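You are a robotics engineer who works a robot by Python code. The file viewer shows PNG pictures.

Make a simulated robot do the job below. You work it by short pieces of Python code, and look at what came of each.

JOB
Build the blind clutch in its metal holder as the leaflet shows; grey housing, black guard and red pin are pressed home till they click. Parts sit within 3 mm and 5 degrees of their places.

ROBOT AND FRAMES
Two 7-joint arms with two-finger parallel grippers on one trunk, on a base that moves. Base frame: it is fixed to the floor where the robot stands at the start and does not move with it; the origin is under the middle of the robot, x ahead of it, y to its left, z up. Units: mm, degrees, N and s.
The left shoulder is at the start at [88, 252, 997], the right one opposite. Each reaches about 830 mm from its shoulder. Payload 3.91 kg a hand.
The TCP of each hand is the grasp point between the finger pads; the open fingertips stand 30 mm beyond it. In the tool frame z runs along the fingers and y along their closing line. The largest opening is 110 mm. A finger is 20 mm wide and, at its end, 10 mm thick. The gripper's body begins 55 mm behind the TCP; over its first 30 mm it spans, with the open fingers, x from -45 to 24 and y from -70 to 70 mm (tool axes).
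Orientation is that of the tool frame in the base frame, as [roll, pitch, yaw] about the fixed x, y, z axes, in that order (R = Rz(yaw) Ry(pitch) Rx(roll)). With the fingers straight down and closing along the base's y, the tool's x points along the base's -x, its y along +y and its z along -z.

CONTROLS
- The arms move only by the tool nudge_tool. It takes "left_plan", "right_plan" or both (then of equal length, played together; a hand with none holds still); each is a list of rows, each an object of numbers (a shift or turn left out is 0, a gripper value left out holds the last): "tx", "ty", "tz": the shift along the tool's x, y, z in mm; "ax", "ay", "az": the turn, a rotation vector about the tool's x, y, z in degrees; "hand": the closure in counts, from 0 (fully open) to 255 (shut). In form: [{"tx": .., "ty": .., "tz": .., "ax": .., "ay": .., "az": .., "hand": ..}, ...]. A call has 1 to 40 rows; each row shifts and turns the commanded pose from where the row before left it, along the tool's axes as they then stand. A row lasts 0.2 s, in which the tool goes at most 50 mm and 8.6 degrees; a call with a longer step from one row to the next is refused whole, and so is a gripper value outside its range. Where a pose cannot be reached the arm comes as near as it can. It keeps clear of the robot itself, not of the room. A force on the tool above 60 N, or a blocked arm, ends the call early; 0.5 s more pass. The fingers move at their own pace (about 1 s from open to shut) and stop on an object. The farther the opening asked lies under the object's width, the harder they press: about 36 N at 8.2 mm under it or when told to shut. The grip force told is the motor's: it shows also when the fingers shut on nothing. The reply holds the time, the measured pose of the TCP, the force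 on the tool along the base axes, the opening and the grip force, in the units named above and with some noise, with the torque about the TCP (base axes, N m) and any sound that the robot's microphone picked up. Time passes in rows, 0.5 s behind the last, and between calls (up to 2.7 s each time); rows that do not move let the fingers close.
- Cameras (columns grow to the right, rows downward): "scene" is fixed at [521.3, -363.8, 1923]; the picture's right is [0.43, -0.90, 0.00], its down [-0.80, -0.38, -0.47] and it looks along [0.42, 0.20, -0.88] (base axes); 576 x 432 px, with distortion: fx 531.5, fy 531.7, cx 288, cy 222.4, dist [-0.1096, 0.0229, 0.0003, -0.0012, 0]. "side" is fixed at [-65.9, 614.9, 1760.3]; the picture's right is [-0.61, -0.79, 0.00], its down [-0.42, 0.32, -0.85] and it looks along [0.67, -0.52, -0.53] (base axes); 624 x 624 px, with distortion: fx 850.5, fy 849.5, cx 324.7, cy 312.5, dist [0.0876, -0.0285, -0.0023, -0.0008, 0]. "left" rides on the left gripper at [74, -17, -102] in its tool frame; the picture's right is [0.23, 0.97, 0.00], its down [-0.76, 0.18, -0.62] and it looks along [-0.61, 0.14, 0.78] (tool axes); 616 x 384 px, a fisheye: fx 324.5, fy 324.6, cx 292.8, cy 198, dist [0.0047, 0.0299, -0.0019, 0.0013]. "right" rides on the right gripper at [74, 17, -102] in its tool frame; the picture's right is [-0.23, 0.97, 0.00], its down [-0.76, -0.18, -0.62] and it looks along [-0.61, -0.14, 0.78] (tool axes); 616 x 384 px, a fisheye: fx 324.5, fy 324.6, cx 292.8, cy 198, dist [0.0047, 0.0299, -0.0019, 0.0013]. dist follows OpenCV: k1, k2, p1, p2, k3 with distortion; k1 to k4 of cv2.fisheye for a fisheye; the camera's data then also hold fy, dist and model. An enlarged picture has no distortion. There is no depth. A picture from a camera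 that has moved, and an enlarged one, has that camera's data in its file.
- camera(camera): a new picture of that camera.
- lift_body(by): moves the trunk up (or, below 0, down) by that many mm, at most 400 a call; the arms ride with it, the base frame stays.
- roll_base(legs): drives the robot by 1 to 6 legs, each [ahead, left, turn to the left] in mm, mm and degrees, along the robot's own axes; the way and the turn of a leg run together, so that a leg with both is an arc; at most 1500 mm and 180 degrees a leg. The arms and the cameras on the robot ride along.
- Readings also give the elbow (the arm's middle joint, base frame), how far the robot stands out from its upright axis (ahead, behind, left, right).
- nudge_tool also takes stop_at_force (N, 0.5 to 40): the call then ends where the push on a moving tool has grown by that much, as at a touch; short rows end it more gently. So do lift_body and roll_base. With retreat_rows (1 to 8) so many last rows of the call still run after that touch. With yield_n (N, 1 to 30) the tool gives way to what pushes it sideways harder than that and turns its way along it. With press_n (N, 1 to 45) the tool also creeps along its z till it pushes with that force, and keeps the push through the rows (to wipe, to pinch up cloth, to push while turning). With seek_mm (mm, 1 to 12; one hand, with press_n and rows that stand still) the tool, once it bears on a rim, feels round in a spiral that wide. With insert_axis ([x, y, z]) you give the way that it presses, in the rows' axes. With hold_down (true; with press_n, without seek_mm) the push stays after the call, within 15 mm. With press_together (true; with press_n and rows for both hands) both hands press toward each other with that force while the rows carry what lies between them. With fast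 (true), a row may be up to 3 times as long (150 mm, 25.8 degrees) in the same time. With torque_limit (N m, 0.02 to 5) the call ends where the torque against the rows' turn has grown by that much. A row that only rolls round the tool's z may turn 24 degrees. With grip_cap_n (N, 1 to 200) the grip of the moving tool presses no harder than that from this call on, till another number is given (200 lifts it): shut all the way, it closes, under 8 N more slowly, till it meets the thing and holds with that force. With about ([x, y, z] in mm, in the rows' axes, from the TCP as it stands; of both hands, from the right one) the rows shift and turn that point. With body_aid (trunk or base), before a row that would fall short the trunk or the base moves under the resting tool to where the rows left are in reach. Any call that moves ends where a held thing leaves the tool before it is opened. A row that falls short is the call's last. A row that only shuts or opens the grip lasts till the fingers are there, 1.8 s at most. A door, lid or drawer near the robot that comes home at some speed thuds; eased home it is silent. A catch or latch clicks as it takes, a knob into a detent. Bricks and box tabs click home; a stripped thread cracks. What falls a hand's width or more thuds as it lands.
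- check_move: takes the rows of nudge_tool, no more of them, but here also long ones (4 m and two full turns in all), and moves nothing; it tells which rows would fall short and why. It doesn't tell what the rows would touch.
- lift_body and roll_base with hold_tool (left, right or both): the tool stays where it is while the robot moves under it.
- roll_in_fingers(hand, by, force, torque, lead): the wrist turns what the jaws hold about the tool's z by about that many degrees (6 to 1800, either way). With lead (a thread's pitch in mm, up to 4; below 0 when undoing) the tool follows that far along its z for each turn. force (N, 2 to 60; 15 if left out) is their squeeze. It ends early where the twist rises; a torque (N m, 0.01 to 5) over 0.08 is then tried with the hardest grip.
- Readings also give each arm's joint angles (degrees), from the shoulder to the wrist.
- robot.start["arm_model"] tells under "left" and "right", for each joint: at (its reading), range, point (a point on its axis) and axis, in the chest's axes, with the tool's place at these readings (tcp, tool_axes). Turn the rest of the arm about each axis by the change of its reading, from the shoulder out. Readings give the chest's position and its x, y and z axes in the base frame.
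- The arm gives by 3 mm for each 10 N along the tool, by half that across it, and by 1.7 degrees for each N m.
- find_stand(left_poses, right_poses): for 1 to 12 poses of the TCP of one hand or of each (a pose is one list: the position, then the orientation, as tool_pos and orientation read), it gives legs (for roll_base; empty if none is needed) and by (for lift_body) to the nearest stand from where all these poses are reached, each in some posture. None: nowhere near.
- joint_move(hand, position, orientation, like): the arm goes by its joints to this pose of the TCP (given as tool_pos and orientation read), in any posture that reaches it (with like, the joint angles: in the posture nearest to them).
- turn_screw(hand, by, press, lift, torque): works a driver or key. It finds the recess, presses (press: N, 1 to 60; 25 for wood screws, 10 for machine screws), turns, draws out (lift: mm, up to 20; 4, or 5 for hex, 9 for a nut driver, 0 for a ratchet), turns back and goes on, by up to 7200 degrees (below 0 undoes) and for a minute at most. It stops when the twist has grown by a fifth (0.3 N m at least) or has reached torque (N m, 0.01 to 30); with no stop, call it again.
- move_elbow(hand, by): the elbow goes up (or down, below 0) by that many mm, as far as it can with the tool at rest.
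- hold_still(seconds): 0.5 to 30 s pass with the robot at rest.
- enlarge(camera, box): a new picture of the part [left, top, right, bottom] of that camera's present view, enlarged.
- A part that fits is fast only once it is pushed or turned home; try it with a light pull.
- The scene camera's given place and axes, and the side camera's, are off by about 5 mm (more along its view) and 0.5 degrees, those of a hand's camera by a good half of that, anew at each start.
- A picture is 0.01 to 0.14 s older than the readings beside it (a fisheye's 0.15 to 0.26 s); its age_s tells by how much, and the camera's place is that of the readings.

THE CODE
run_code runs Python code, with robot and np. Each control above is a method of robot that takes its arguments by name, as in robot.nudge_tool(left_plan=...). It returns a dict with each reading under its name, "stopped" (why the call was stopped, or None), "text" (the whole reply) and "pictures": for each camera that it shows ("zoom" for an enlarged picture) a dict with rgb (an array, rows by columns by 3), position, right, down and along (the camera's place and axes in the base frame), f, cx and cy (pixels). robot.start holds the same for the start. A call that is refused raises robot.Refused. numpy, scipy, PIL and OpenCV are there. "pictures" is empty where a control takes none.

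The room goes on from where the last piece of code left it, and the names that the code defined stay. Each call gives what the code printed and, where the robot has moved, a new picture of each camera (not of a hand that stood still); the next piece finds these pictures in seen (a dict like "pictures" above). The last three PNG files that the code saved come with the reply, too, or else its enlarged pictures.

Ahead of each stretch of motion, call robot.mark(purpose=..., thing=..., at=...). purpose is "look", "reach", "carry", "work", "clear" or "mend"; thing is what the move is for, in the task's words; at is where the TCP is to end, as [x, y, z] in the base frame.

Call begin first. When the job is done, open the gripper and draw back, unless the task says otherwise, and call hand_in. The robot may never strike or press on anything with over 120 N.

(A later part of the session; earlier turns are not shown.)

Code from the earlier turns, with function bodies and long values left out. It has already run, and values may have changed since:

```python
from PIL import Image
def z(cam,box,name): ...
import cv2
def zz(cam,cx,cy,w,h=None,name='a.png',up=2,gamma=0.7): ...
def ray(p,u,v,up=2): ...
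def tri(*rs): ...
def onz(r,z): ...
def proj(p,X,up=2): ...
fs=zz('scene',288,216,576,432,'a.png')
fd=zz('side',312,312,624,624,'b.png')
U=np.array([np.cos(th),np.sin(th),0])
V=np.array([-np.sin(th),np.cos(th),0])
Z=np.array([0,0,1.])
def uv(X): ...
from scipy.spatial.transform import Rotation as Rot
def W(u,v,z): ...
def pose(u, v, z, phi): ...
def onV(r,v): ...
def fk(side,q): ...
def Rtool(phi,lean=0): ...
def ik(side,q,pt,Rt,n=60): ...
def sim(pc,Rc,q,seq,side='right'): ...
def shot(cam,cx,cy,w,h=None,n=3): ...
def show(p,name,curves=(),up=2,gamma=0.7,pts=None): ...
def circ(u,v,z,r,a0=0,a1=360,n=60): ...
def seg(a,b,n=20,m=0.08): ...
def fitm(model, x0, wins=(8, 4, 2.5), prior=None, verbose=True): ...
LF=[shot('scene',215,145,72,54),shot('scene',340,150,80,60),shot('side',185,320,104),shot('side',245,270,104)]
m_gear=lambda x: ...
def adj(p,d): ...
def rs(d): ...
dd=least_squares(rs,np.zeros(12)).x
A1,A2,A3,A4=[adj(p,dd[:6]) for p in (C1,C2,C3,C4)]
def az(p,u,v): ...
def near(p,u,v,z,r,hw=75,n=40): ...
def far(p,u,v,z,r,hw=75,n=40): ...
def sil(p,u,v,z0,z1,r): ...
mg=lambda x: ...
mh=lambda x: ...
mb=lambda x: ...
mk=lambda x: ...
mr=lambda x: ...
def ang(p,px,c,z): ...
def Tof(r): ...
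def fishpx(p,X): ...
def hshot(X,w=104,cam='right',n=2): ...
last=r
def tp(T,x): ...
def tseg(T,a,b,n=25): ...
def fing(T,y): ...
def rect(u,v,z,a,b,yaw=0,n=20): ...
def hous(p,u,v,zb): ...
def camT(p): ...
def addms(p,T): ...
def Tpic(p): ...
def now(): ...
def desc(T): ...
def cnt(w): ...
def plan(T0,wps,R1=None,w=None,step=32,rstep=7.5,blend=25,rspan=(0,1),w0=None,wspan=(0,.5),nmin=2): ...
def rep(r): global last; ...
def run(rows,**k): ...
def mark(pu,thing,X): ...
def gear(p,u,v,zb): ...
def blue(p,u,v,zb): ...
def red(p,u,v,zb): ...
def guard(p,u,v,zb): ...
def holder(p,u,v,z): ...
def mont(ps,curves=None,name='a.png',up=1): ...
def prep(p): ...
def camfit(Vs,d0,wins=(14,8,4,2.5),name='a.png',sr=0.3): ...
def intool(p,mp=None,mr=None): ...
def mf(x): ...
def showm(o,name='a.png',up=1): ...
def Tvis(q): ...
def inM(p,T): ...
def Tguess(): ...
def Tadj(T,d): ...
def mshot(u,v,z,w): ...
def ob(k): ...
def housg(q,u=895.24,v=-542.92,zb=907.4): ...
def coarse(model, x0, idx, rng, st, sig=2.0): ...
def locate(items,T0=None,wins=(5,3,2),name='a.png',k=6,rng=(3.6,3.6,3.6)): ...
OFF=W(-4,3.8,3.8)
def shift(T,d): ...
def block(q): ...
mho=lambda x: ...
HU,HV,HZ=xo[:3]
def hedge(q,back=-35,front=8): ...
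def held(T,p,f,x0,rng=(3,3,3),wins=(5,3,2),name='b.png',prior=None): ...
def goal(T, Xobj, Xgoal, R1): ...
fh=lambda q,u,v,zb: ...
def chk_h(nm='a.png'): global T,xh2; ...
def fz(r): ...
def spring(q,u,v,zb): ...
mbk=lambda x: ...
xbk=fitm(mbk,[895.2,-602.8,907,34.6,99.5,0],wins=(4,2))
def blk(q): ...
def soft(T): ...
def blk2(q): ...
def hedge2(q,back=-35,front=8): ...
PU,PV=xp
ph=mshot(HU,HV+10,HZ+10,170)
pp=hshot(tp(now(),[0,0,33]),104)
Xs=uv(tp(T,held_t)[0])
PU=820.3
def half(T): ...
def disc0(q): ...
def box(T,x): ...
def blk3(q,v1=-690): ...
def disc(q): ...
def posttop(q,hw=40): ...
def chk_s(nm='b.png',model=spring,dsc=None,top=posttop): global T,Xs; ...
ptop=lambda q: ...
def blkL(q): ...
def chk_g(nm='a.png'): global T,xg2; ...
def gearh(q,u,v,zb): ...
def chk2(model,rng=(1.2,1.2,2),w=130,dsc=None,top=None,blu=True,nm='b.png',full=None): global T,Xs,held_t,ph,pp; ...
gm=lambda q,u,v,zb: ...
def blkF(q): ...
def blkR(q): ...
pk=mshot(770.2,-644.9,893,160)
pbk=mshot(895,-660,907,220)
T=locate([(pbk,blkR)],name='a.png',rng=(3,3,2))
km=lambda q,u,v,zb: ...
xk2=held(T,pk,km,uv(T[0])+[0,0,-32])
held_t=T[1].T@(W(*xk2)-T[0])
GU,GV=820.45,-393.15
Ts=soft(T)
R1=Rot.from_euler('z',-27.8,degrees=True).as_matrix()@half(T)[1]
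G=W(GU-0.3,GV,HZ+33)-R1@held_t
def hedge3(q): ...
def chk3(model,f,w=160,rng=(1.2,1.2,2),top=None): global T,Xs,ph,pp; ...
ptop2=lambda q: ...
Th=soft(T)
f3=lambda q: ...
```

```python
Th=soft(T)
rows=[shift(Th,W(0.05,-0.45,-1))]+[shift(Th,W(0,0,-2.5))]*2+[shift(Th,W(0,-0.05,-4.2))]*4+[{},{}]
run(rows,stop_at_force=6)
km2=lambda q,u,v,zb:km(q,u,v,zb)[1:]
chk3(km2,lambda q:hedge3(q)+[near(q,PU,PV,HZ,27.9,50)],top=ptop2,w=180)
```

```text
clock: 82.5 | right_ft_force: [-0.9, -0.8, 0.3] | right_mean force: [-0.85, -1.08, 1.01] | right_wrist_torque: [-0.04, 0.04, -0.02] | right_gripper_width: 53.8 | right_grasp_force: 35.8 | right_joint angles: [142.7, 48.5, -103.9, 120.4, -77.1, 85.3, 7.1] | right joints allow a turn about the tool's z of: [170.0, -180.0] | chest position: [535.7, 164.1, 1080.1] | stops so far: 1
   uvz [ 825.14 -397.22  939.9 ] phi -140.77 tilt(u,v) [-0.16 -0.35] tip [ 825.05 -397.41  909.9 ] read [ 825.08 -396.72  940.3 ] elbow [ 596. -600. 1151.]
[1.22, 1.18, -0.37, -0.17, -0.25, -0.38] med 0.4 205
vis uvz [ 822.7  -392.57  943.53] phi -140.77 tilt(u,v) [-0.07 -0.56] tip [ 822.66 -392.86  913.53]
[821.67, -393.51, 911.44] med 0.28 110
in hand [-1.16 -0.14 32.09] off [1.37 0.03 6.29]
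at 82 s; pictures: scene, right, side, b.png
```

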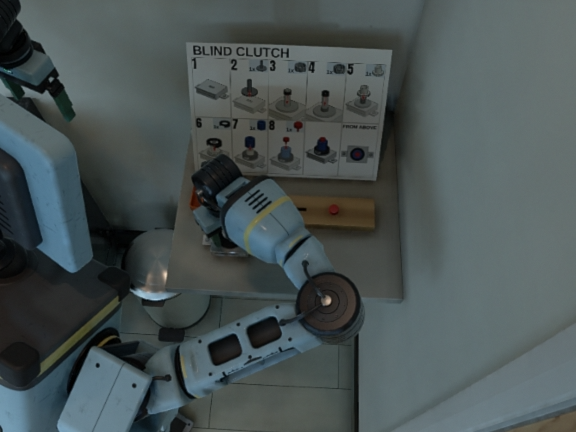

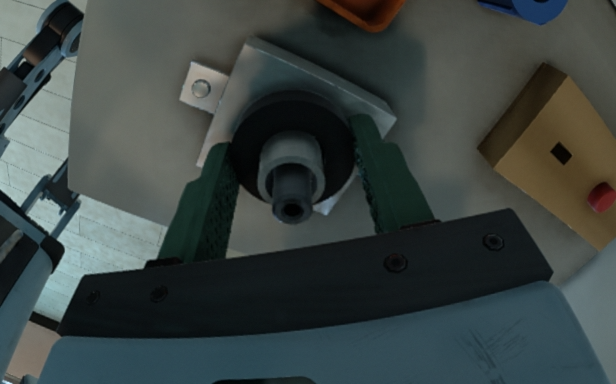

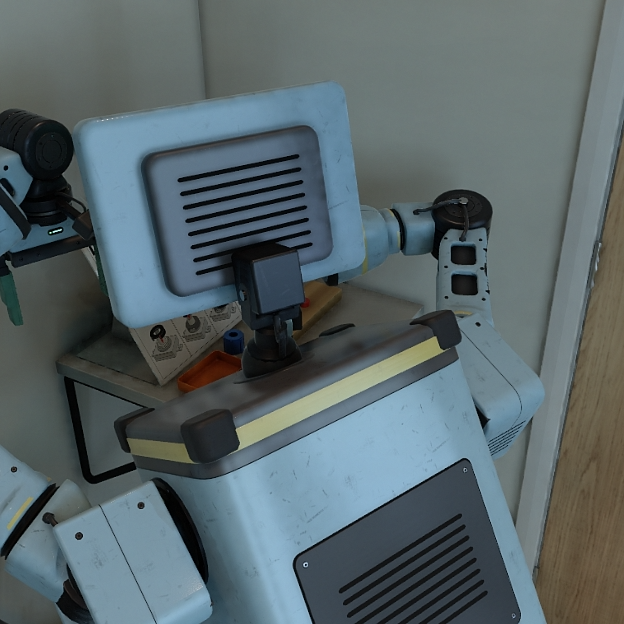

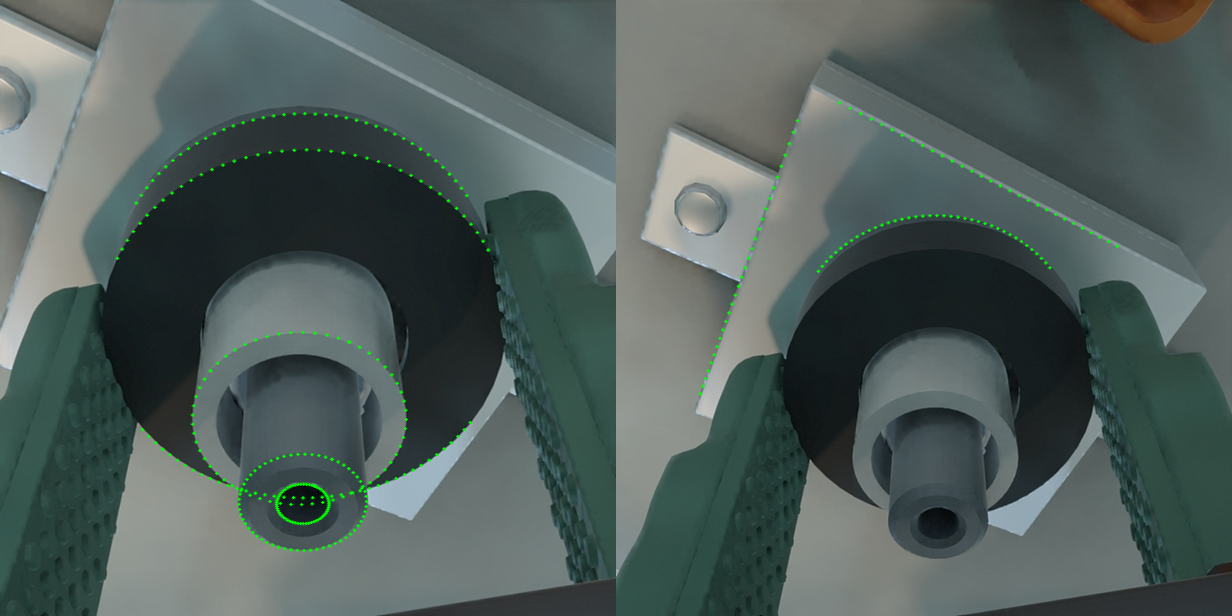

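```python
mark('work','black guard',W(PU,PV,HZ+5+32.2)-OFF)
run([shift(soft(T),W(-1.0,-0.3,0))])
r=run([{}]*6,press_n=25)
chk3(km2,lambda q:hedge3(q)+[near(q,PU,PV,HZ,27.9,50)],top=ptop2,w=180)
```

```text
clock: 82.8 | right_ft_force: [-0.9, 0.1, 1.0] | right_wrist_torque: [0.03, 0.06, 0.0] | right_gripper_width: 53.8 | right_grasp_force: 36.0 | right_joint angles: [142.7, 48.6, -103.9, 120.5, -77.1, 85.3, 7.1] | right joints allow a turn about the tool's z of: [170.0, -180.0] | chest position: [535.7, 164.1, 1080.1] | stops so far: 1
   uvz [ 825.   -397.15  939.97] phi -140.77 tilt(u,v) [-0.14 -0.35] tip [ 824.93 -397.33  909.97] read [ 824.99 -396.68  940.3 ] elbow [ 596. -600. 1151.]
clock: 84.2 | right_ft_force: [-1.4, -2.9, 24.6] | right_mean force: [-1.55, -3.02, 18.49] | right_wrist_torque: [-0.03, 0.18, 0.04] | right_gripper_width: 53.6 | right_grasp_force: 34.8 | right_joint angles: [142.1, 48.8, -103.8, 120.7, -77.8, 85.0, 7.1] | right joints allow a turn about the tool's z of: [170.0, -180.0] | chest position: [534.7, 164.1, 1081.3] | heard: snap | stops so far: 1
   uvz [ 824.02 -396.68  937.46] phi -140.59 tilt(u,v) [ 0.19 -0.48] tip [ 824.12 -396.93  907.47] read [ 825.48 -396.02  937.9 ] elbow [ 595. -601. 1148.]
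[0.58, 0.12, -0.42, 0.08, -0.06, -0.86] med 0.42 200
vis uvz [ 821.33 -392.67  941.06] phi -141.06 tilt(u,v) [ 0.2  -0.31] tip [ 821.44 -392.83  911.06]
[820.16, -393.7, 909.91] med 0.26 113
in hand [-1.54 -0.13 31.15] off [-0.14 -0.17  4.75]
at 84 s; pictures: scene, side, b.png
```

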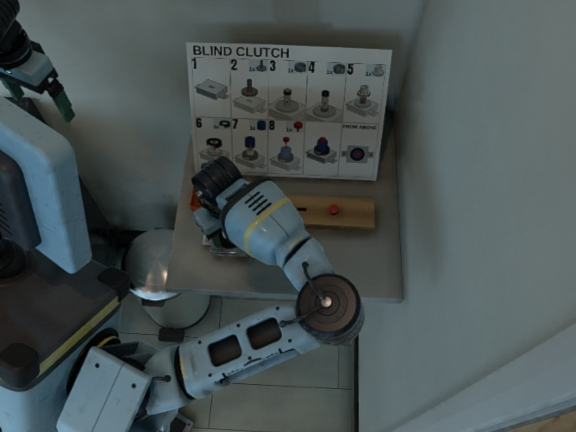

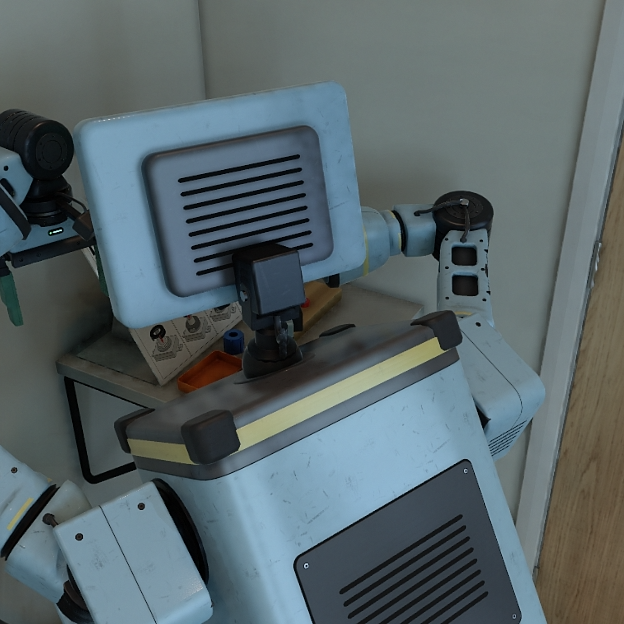

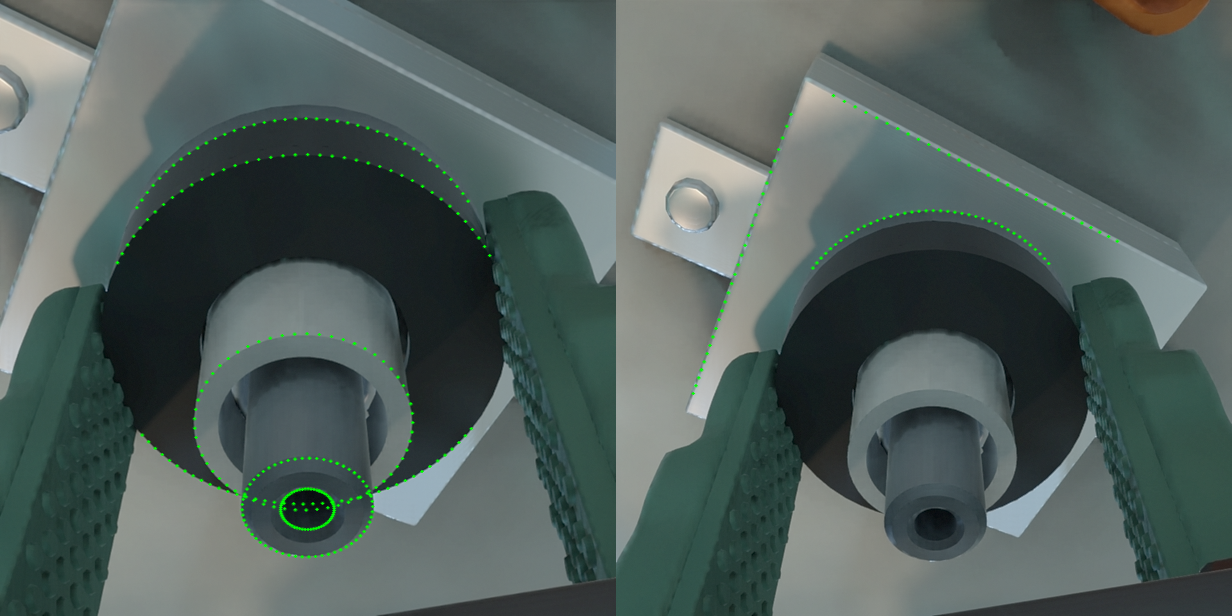

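```python
r=run([{'tz':-4},{'tz':-4},{'tz':-2.5},{'tz':-1.5},{},{},{}])
if fz(r)>-2.5: r=run([{'tz':-(fz(r)+4.5)*0.4},{},{},{}])
chk3(km2,lambda q:hedge3(q)+[near(q,PU,PV,HZ,27.9,50)],top=ptop2,w=180)
```

```text
clock: 85.7 | right_ft_force: [-0.2, 0.9, -3.5] | right_mean force: [-0.27, 0.91, -3.27] | right_wrist_torque: [0.04, 0.0, 0.0] | right_gripper_width: 53.6 | right_grasp_force: 34.4 | right_joint angles: [142.0, 48.9, -103.5, 120.8, -77.6, 85.3, 7.2] | right joints allow a turn about the tool's z of: [170.0, -180.0] | chest position: [536.6, 164.4, 1082.2] | stops so far: 1
   uvz [ 823.72 -396.88  937.84] phi -140.52 tilt(u,v) [-0.2  -0.17] tip [ 823.62 -396.97  907.84] read [ 825.58 -396.06  937.9 ] elbow [ 595. -601. 1148.]
[0.74, 0.29, -0.57, -0.01, -0.15, -0.88] med 0.35 207
vis uvz [ 821.44 -392.69  941.1 ] phi -141.09 tilt(u,v) [-0.04 -0.22] tip [ 821.42 -392.8   911.1 ]
[820.18, -393.69, 910.02] med 0.24 109
in hand [-1.52 -0.09 31.09] off [-0.12 -0.15  4.86]
at 86 s; pictures: scene, side, b.png
```

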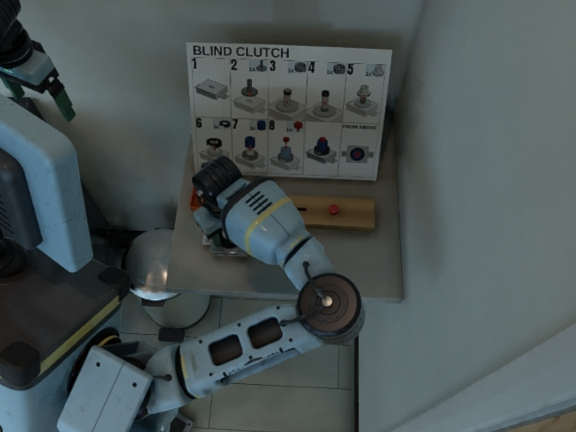

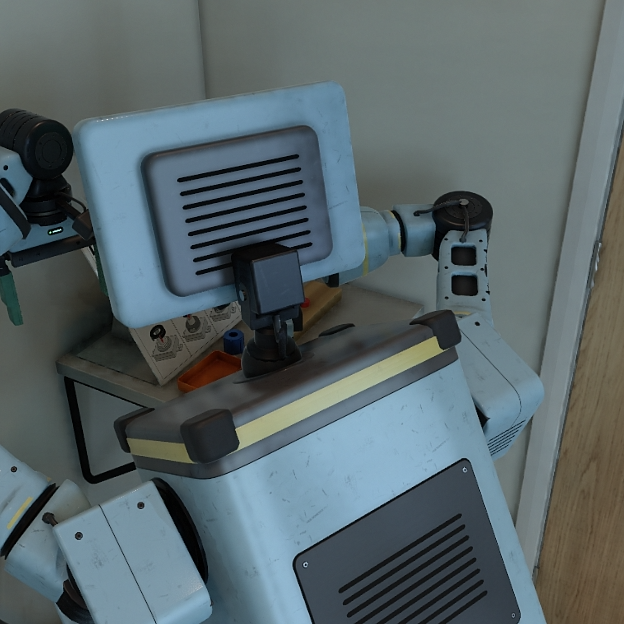

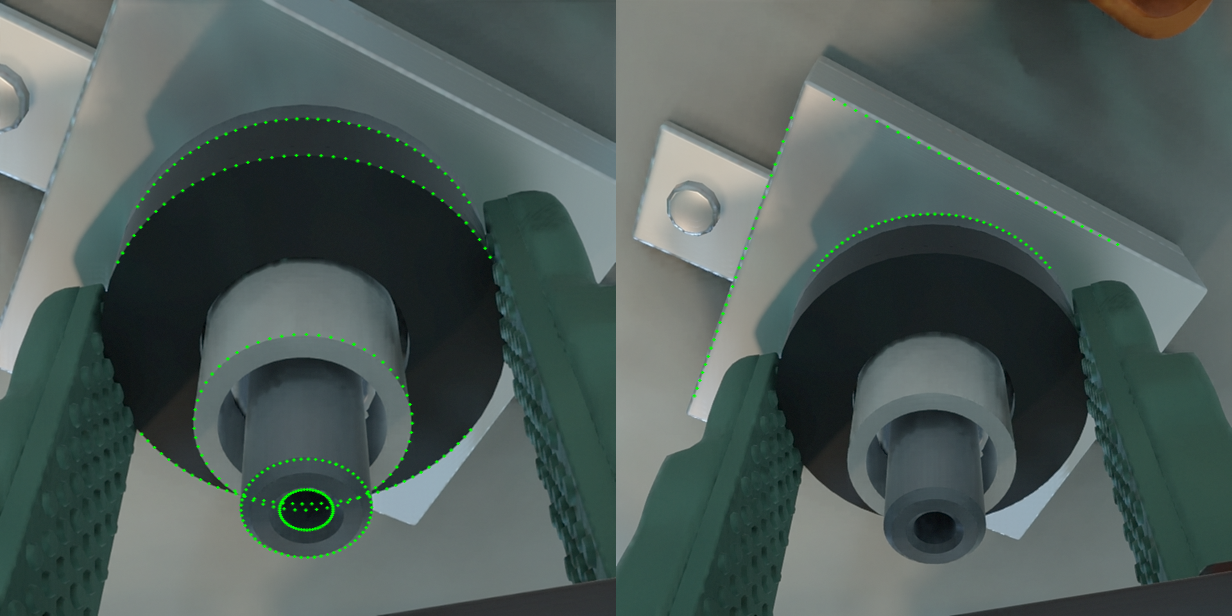

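```python
Tc=(T[0]+[0,0,1.4],soft(T)[1])
mark('clear','black guard',Tc[0]+[0,0,62]-OFF)
run([{'hand':cnt(68)}])
G=W(946.8,-448.3,952)
mark('reach','blue sleeve',G-OFF)
run(plan(Tc,[Tc[0]+[0,0,68],G+W(0,0,42),G],Rtool(-69),w=52,blend=20,rspan=(.02,.92),wspan=(.35,1),rstep=8.3)+[{},{}]);
pbl=mshot(946.8,-448.3,905,120);ph=mshot(HU+10,HV-10,HZ,200)
def hedge4(q):
    a,b=34.6,39.5
    return [seg((HU+a,HV+b,HZ-.1),(HU+a,HV-b,HZ-.1),30),seg((HU+a,HV-b,HZ),(HU-10,HV-b,HZ),20)]
T=locate([(pbl,ob('blue')),(ph,hedge4)])
sc=adj(shot('scene',235,235,96,72),dd[:6]);show(sc,'b.png',up=2,gamma=.55);
```

```text
clock: 86.3 | right_ft_force: [0.1, -0.6, 0.3] | right_mean force: [-0.13, 0.29, -1.59] | right_wrist_torque: [-0.05, -0.02, -0.02] | right_gripper_width: 67.7 | right_grasp_force: 0.1 | right_joint angles: [142.1, 49.0, -103.4, 120.6, -77.4, 85.4, 7.0] | right joints allow a turn about the tool's z of: [170.0, -180.0] | chest position: [536.5, 164.4, 1082.2] | stops so far: 1
   uvz [ 823.79 -397.75  938.33] phi -140.61 tilt(u,v) [-0.14 -0.28] tip [ 823.71 -397.89  908.33] read [ 824.25 -397.13  939.  ] elbow [ 596. -603. 1147.]
clock: 89.7 | right_ft_force: [-0.1, -0.4, -0.2] | right_mean force: [0.07, -0.05, -0.37] | right_wrist_torque: [0.02, 0.02, 0.03] | right_gripper_width: 51.4 | right_grasp_force: 0.1 | right_joint angles: [134.5, 36.2, -97.5, 86.8, -79.6, 90.7, -84.4] | right joints allow a turn about the tool's z of: [260.0, -80.0] | chest position: [536.6, 164.4, 1081.8] | stops so far: 1
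   uvz [ 950.85 -452.47  948.47] phi -68.77 tilt(u,v) [0.02 0.18] tip [ 950.86 -452.37  918.47] read [ 950.08 -451.84  948.6 ] elbow [ 663. -562. 1130.]
[0.29, 0.29, -0.33, -0.11, -0.06, -0.95] med 0.29 180
vis uvz [ 946.84 -448.2   952.01] phi -69.38 tilt(u,v) [-0.06  0.04] tip [ 946.81 -448.18  922.01]
at 90 s; pictures: scene, right, side, a.png, b.png
```

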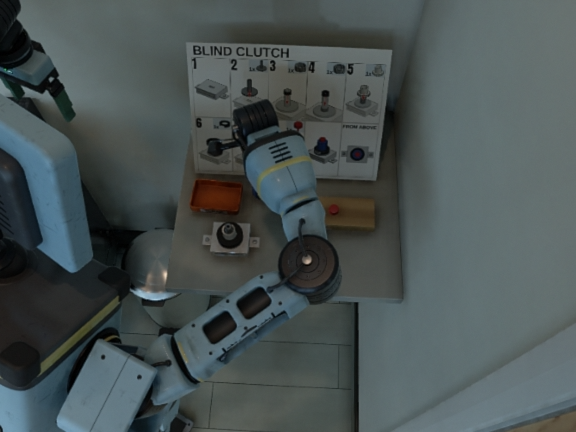

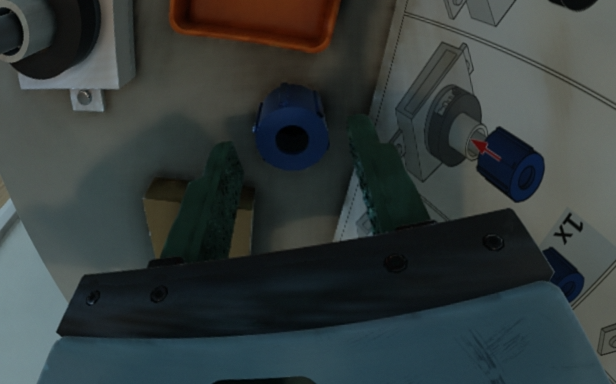

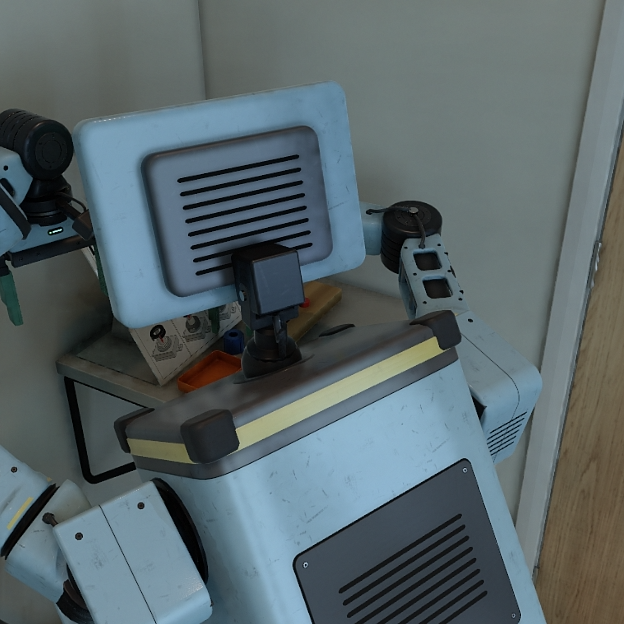

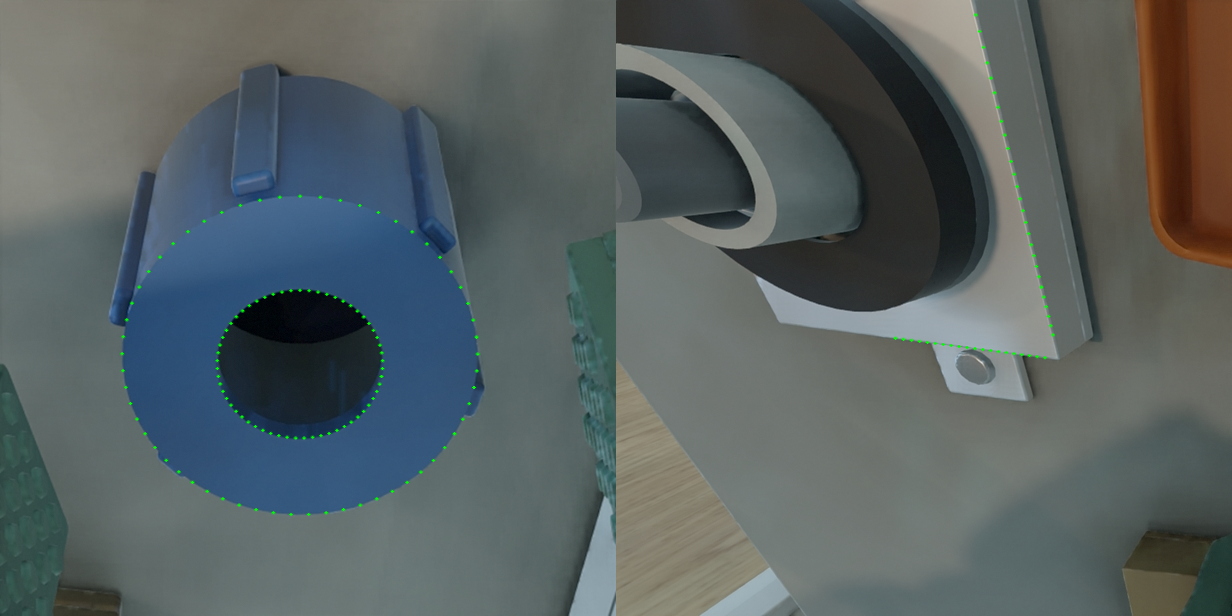

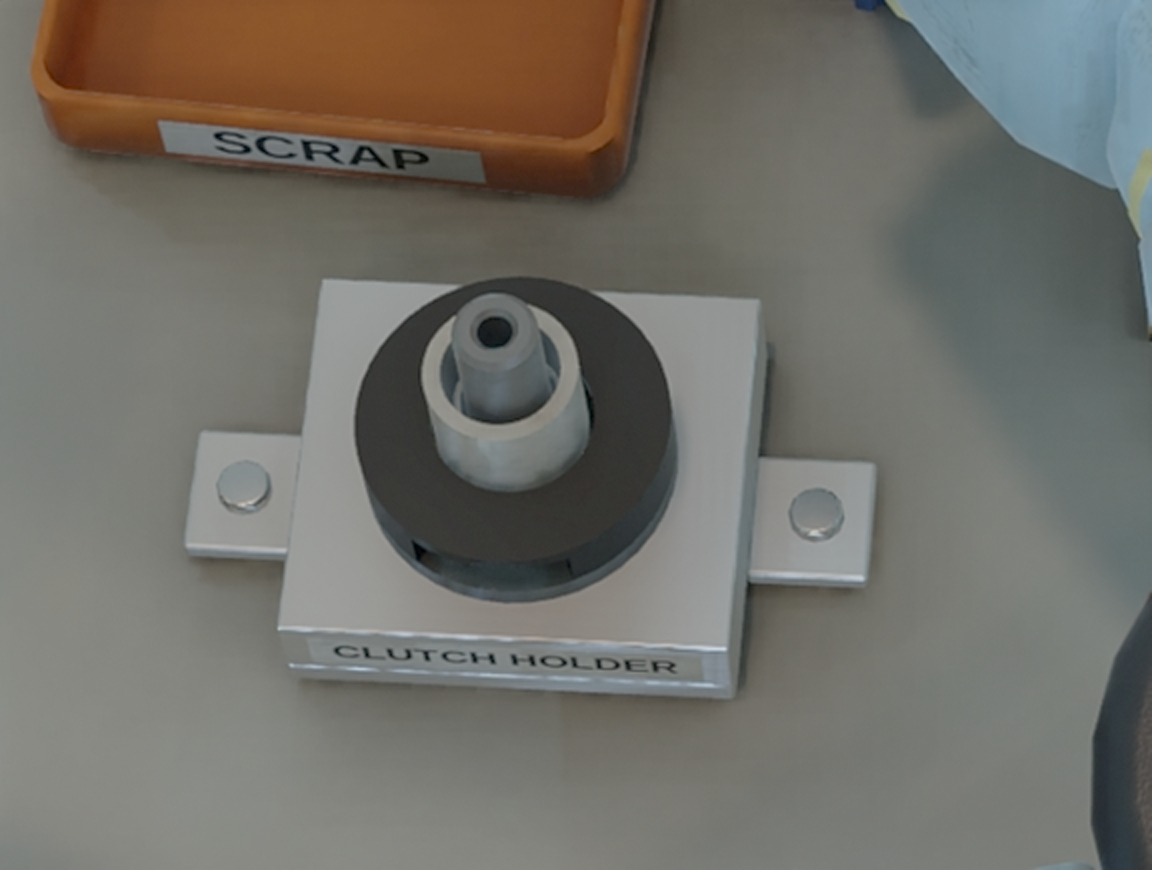

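```python
print('gap',ang(sc,(416,561),(PU,PV),HZ+5),ang(sc,(572,578),(PU,PV),HZ+5))
xg3=fitm(lambda x:[(sc,c) for c in [near(sc,x[0],x[1],HZ+35.7,13.5,120),near(sc,x[0],x[1],HZ+35.7,10.43,110)]],[PU,PV],wins=(4,2));GU,GV=xg3
Ts=soft(T)
G=Ts[0]+W(0,-0.1,-22);mark('reach','blue sleeve',G-OFF)
run(plan(Ts,[G],None,step=9)+[{'hand':255},{},{}],grip_cap_n=25);
pbl=mshot(946.8,-448.3,908,130);ph=mshot(HU+10,HV-10,HZ,200)
Tg=Tguess()
bm=lambda q,u,v,zb:[circ(u,v,zb+33.1,8.13),near(q,u,v,zb+33.1,17.44,60),far(q,u,v,zb+33.1,17.44,60)]
xb2=held(Tg,pbl,bm,uv(Tg[0])+[0,0,-46.4],name='a.png');held_t=Tg[1].T@(W(*xb2)-Tg[0]);print(held_t)
assert abs(last['right_gripper_width']-34)<1.8
Ts=((Tg[0]+G)/2,Ts[1]);R1=Rtool(-90.2);G=W(PU,PV+0.3,HZ+40.5)-R1@held_t
mark('carry','blue sleeve',G-OFF)
run(plan(Ts,[Ts[0]+[0,0,70],G+W(30,-12,34),G+[0,0,34],G],R1,step=24,blend=14,rspan=(.1,.8))+[{},{}]);
def f4(q): return hedge2(q,-10,-10)+[near(q,PU,PV,HZ,27.9,55),near(q,PU,PV,HZ+17.3,27.95,80)]
chk3(bm,f4,w=150)
```

```text
gap (np.float64(145.2), np.float64(27.8)) (np.float64(205.6), np.float64(27.3))
[820.49, -393.03] med 0.01 79
clock: 92.0 | right_ft_force: [-0.4, -0.2, -0.3] | right_mean force: [0.1, -0.19, 0.01] | right_wrist_torque: [0.0, -0.01, -0.01] | right_gripper_width: 34.5 | right_grasp_force: 21.7 | right_joint angles: [132.4, 36.7, -98.1, 88.0, -81.4, 88.5, -83.8] | right joints allow a turn about the tool's z of: [260.0, -80.0] | chest position: [536.5, 164.4, 1081.8] | stops so far: 1
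   uvz [ 949.6  -452.47  926.28] phi -68.71 tilt(u,v) [0.24 0.13] tip [ 949.72 -452.41  896.28] read [ 950.26 -450.4   926.4 ] elbow [ 664. -565. 1118.]
[946.13, -447.98, 883.54] med 0.27 132
[-0.41 -0.12 46.59]
clock: 95.3 | right_ft_force: [-0.3, 0.1, 0.0] | right_mean force: [-0.13, -0.4, -0.5] | right_wrist_torque: [-0.03, 0.02, 0.01] | right_gripper_width: 34.5 | right_grasp_force: 21.7 | right_joint angles: [143.0, 49.0, -95.6, 118.4, -72.8, 92.8, -43.6] | right joints allow a turn about the tool's z of: [220.0, -130.0] | chest position: [536.4, 164.4, 1082.5] | stops so far: 1
   uvz [ 823.41 -398.16  989.97] phi -90.33 tilt(u,v) [ 0.14 -0.09] tip [ 823.48 -398.21  959.97] read [ 824.49 -396.58  989.  ] elbow [ 590. -599. 1155.]
[0.57, 1.25, -1.73, -0.2, 0.19, -0.32] med 0.23 190
vis uvz [ 820.96 -392.64  991.55] phi -90.38 tilt(u,v) [-0.14 -0.21] tip [ 820.89 -392.75  961.55]
[820.98, -392.89, 945.29] med 0.48 135
in hand [-0.08  0.13 46.26] off [ 0.68  0.64 40.14]
at 95 s; pictures: scene, right, side, a.png, b.png
```

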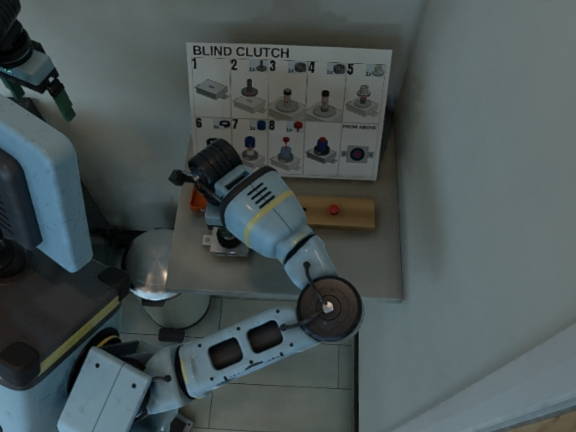

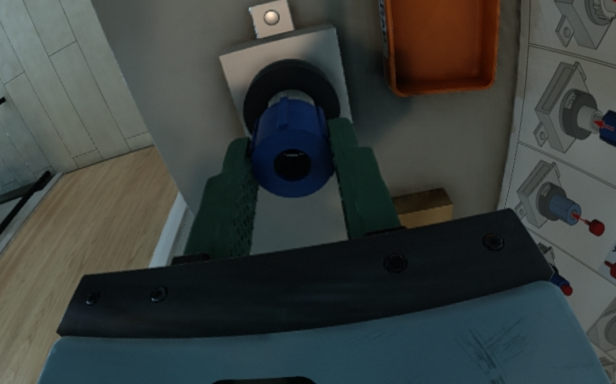

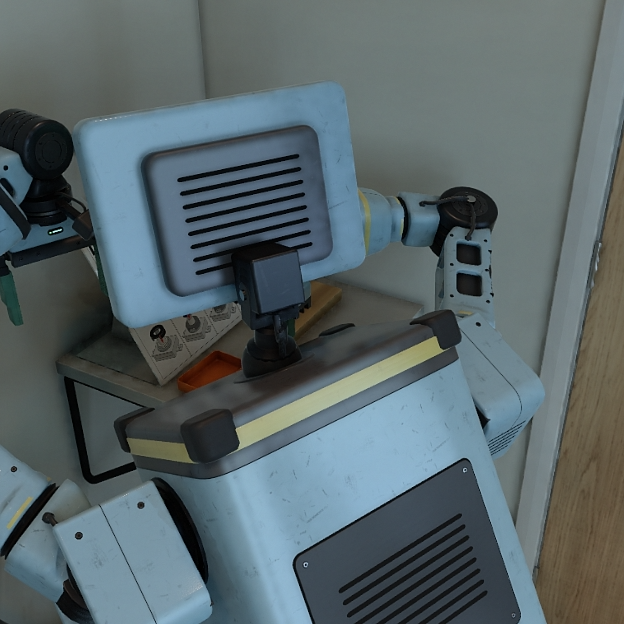

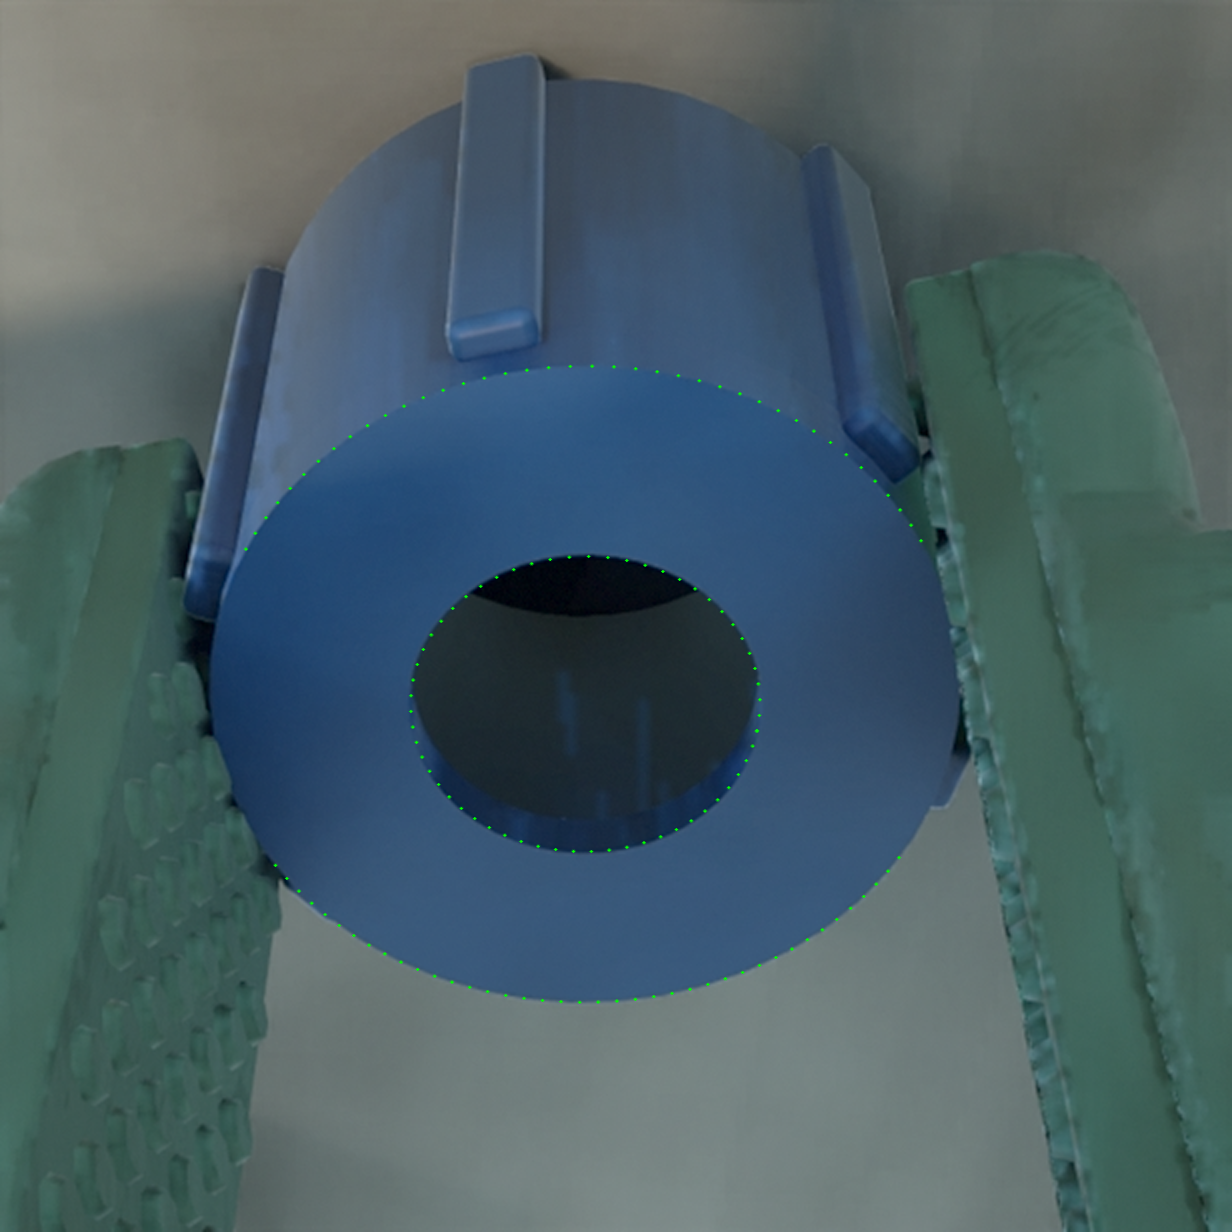

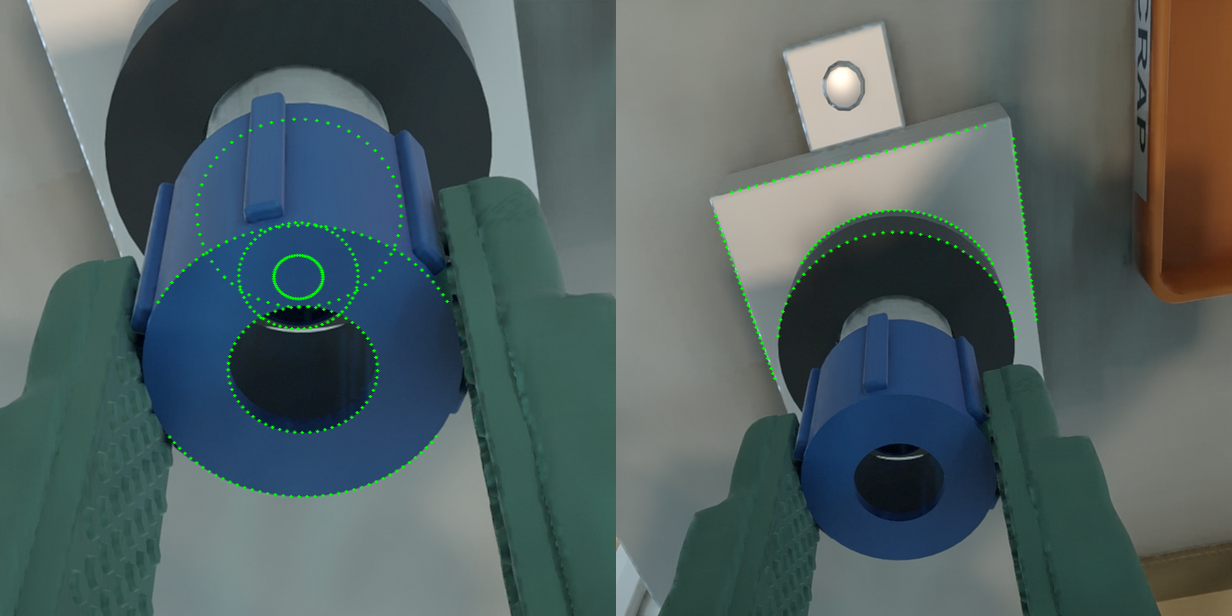

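```python
def unwrap(p,u,v,zb,r,a0,a1,z0=-6,z1=14,s=8):
    a=np.radians(np.arange(a0,a1,1/s));zs=np.arange(z1,z0,-0.05)
    A,Zz=np.meshgrid(a,zs);X=W(u,v,zb)+r*(np.cos(A)[...,None]*U+np.sin(A)[...,None]*V)+Zz[...,None]*Z
    q=proj(p,X.reshape(-1,3),1).reshape(*A.shape,2).astype(np.float32)
    im=cv2.remap(p['rgb'].astype(np.float32),q[...,0],q[...,1],cv2.INTER_CUBIC)
    im=np.ascontiguousarray((255*np.clip(im/110,0,1)**.6).astype(np.uint8))
    for k in range(a0,a1,10):
        x=int((k-a0)*s);cv2.line(im,(x,0),(x,25),(0,255,0));cv2.putText(im,str(k),(x+2,20),0,.45,(0,255,0));cv2.line(im,(x,int(z1/.05)-5),(x,int(z1/.05)+5),(0,255,0))
    return im
Image.fromarray(np.vstack([unwrap(sc,820.35,-393.55,HZ+5,27.95,120,240),unwrap(A3,770.23,-644.88,883.24,27.95,150,270)])).save('a.png')
# the leaflet, rectified
lp=[]
for a,b in [((379,101),(141,457)),((775,115),(439,290)),((398,353),(321,770)),((742,367),(575,556))]:
    lp.append(tri(ray(adj(fs,dd[:6]),*a),ray(adj(fd,dd[6:]),*b))[0])
ex=lp[3]-lp[2]+lp[1]-lp[0];ex/=np.linalg.norm(ex);ey=lp[0]-lp[2]+lp[1]-lp[3];ey-=ex*(ey@ex);ey/=np.linalg.norm(ey)
def rectify(p,x0,x1,y0,y1,s=14):
    xs,ys=np.meshgrid(np.arange(x0,x1,1/s),np.arange(y1,y0,-1/s));X=lp[2]+xs[...,None]*ex+ys[...,None]*ey
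    q=proj(p,X.reshape(-1,3),1).reshape(*xs.shape,2).astype(np.float32)
    im=cv2.remap(p['rgb'].astype(np.float32),q[...,0],q[...,1],cv2.INTER_CUBIC)
    return (255*np.clip(im/160,0,1)**.7).astype(np.uint8)
Image.fromarray(rectify(adj(LF[0],dd[:6]),5,90,15,100)).save('b.png')
Image.fromarray(rectify(adj(LF[1],dd[:6]),248,333,15,100)).save('c.png')
```

```text
at 95 s; pictures: a.png, b.png, c.png
```

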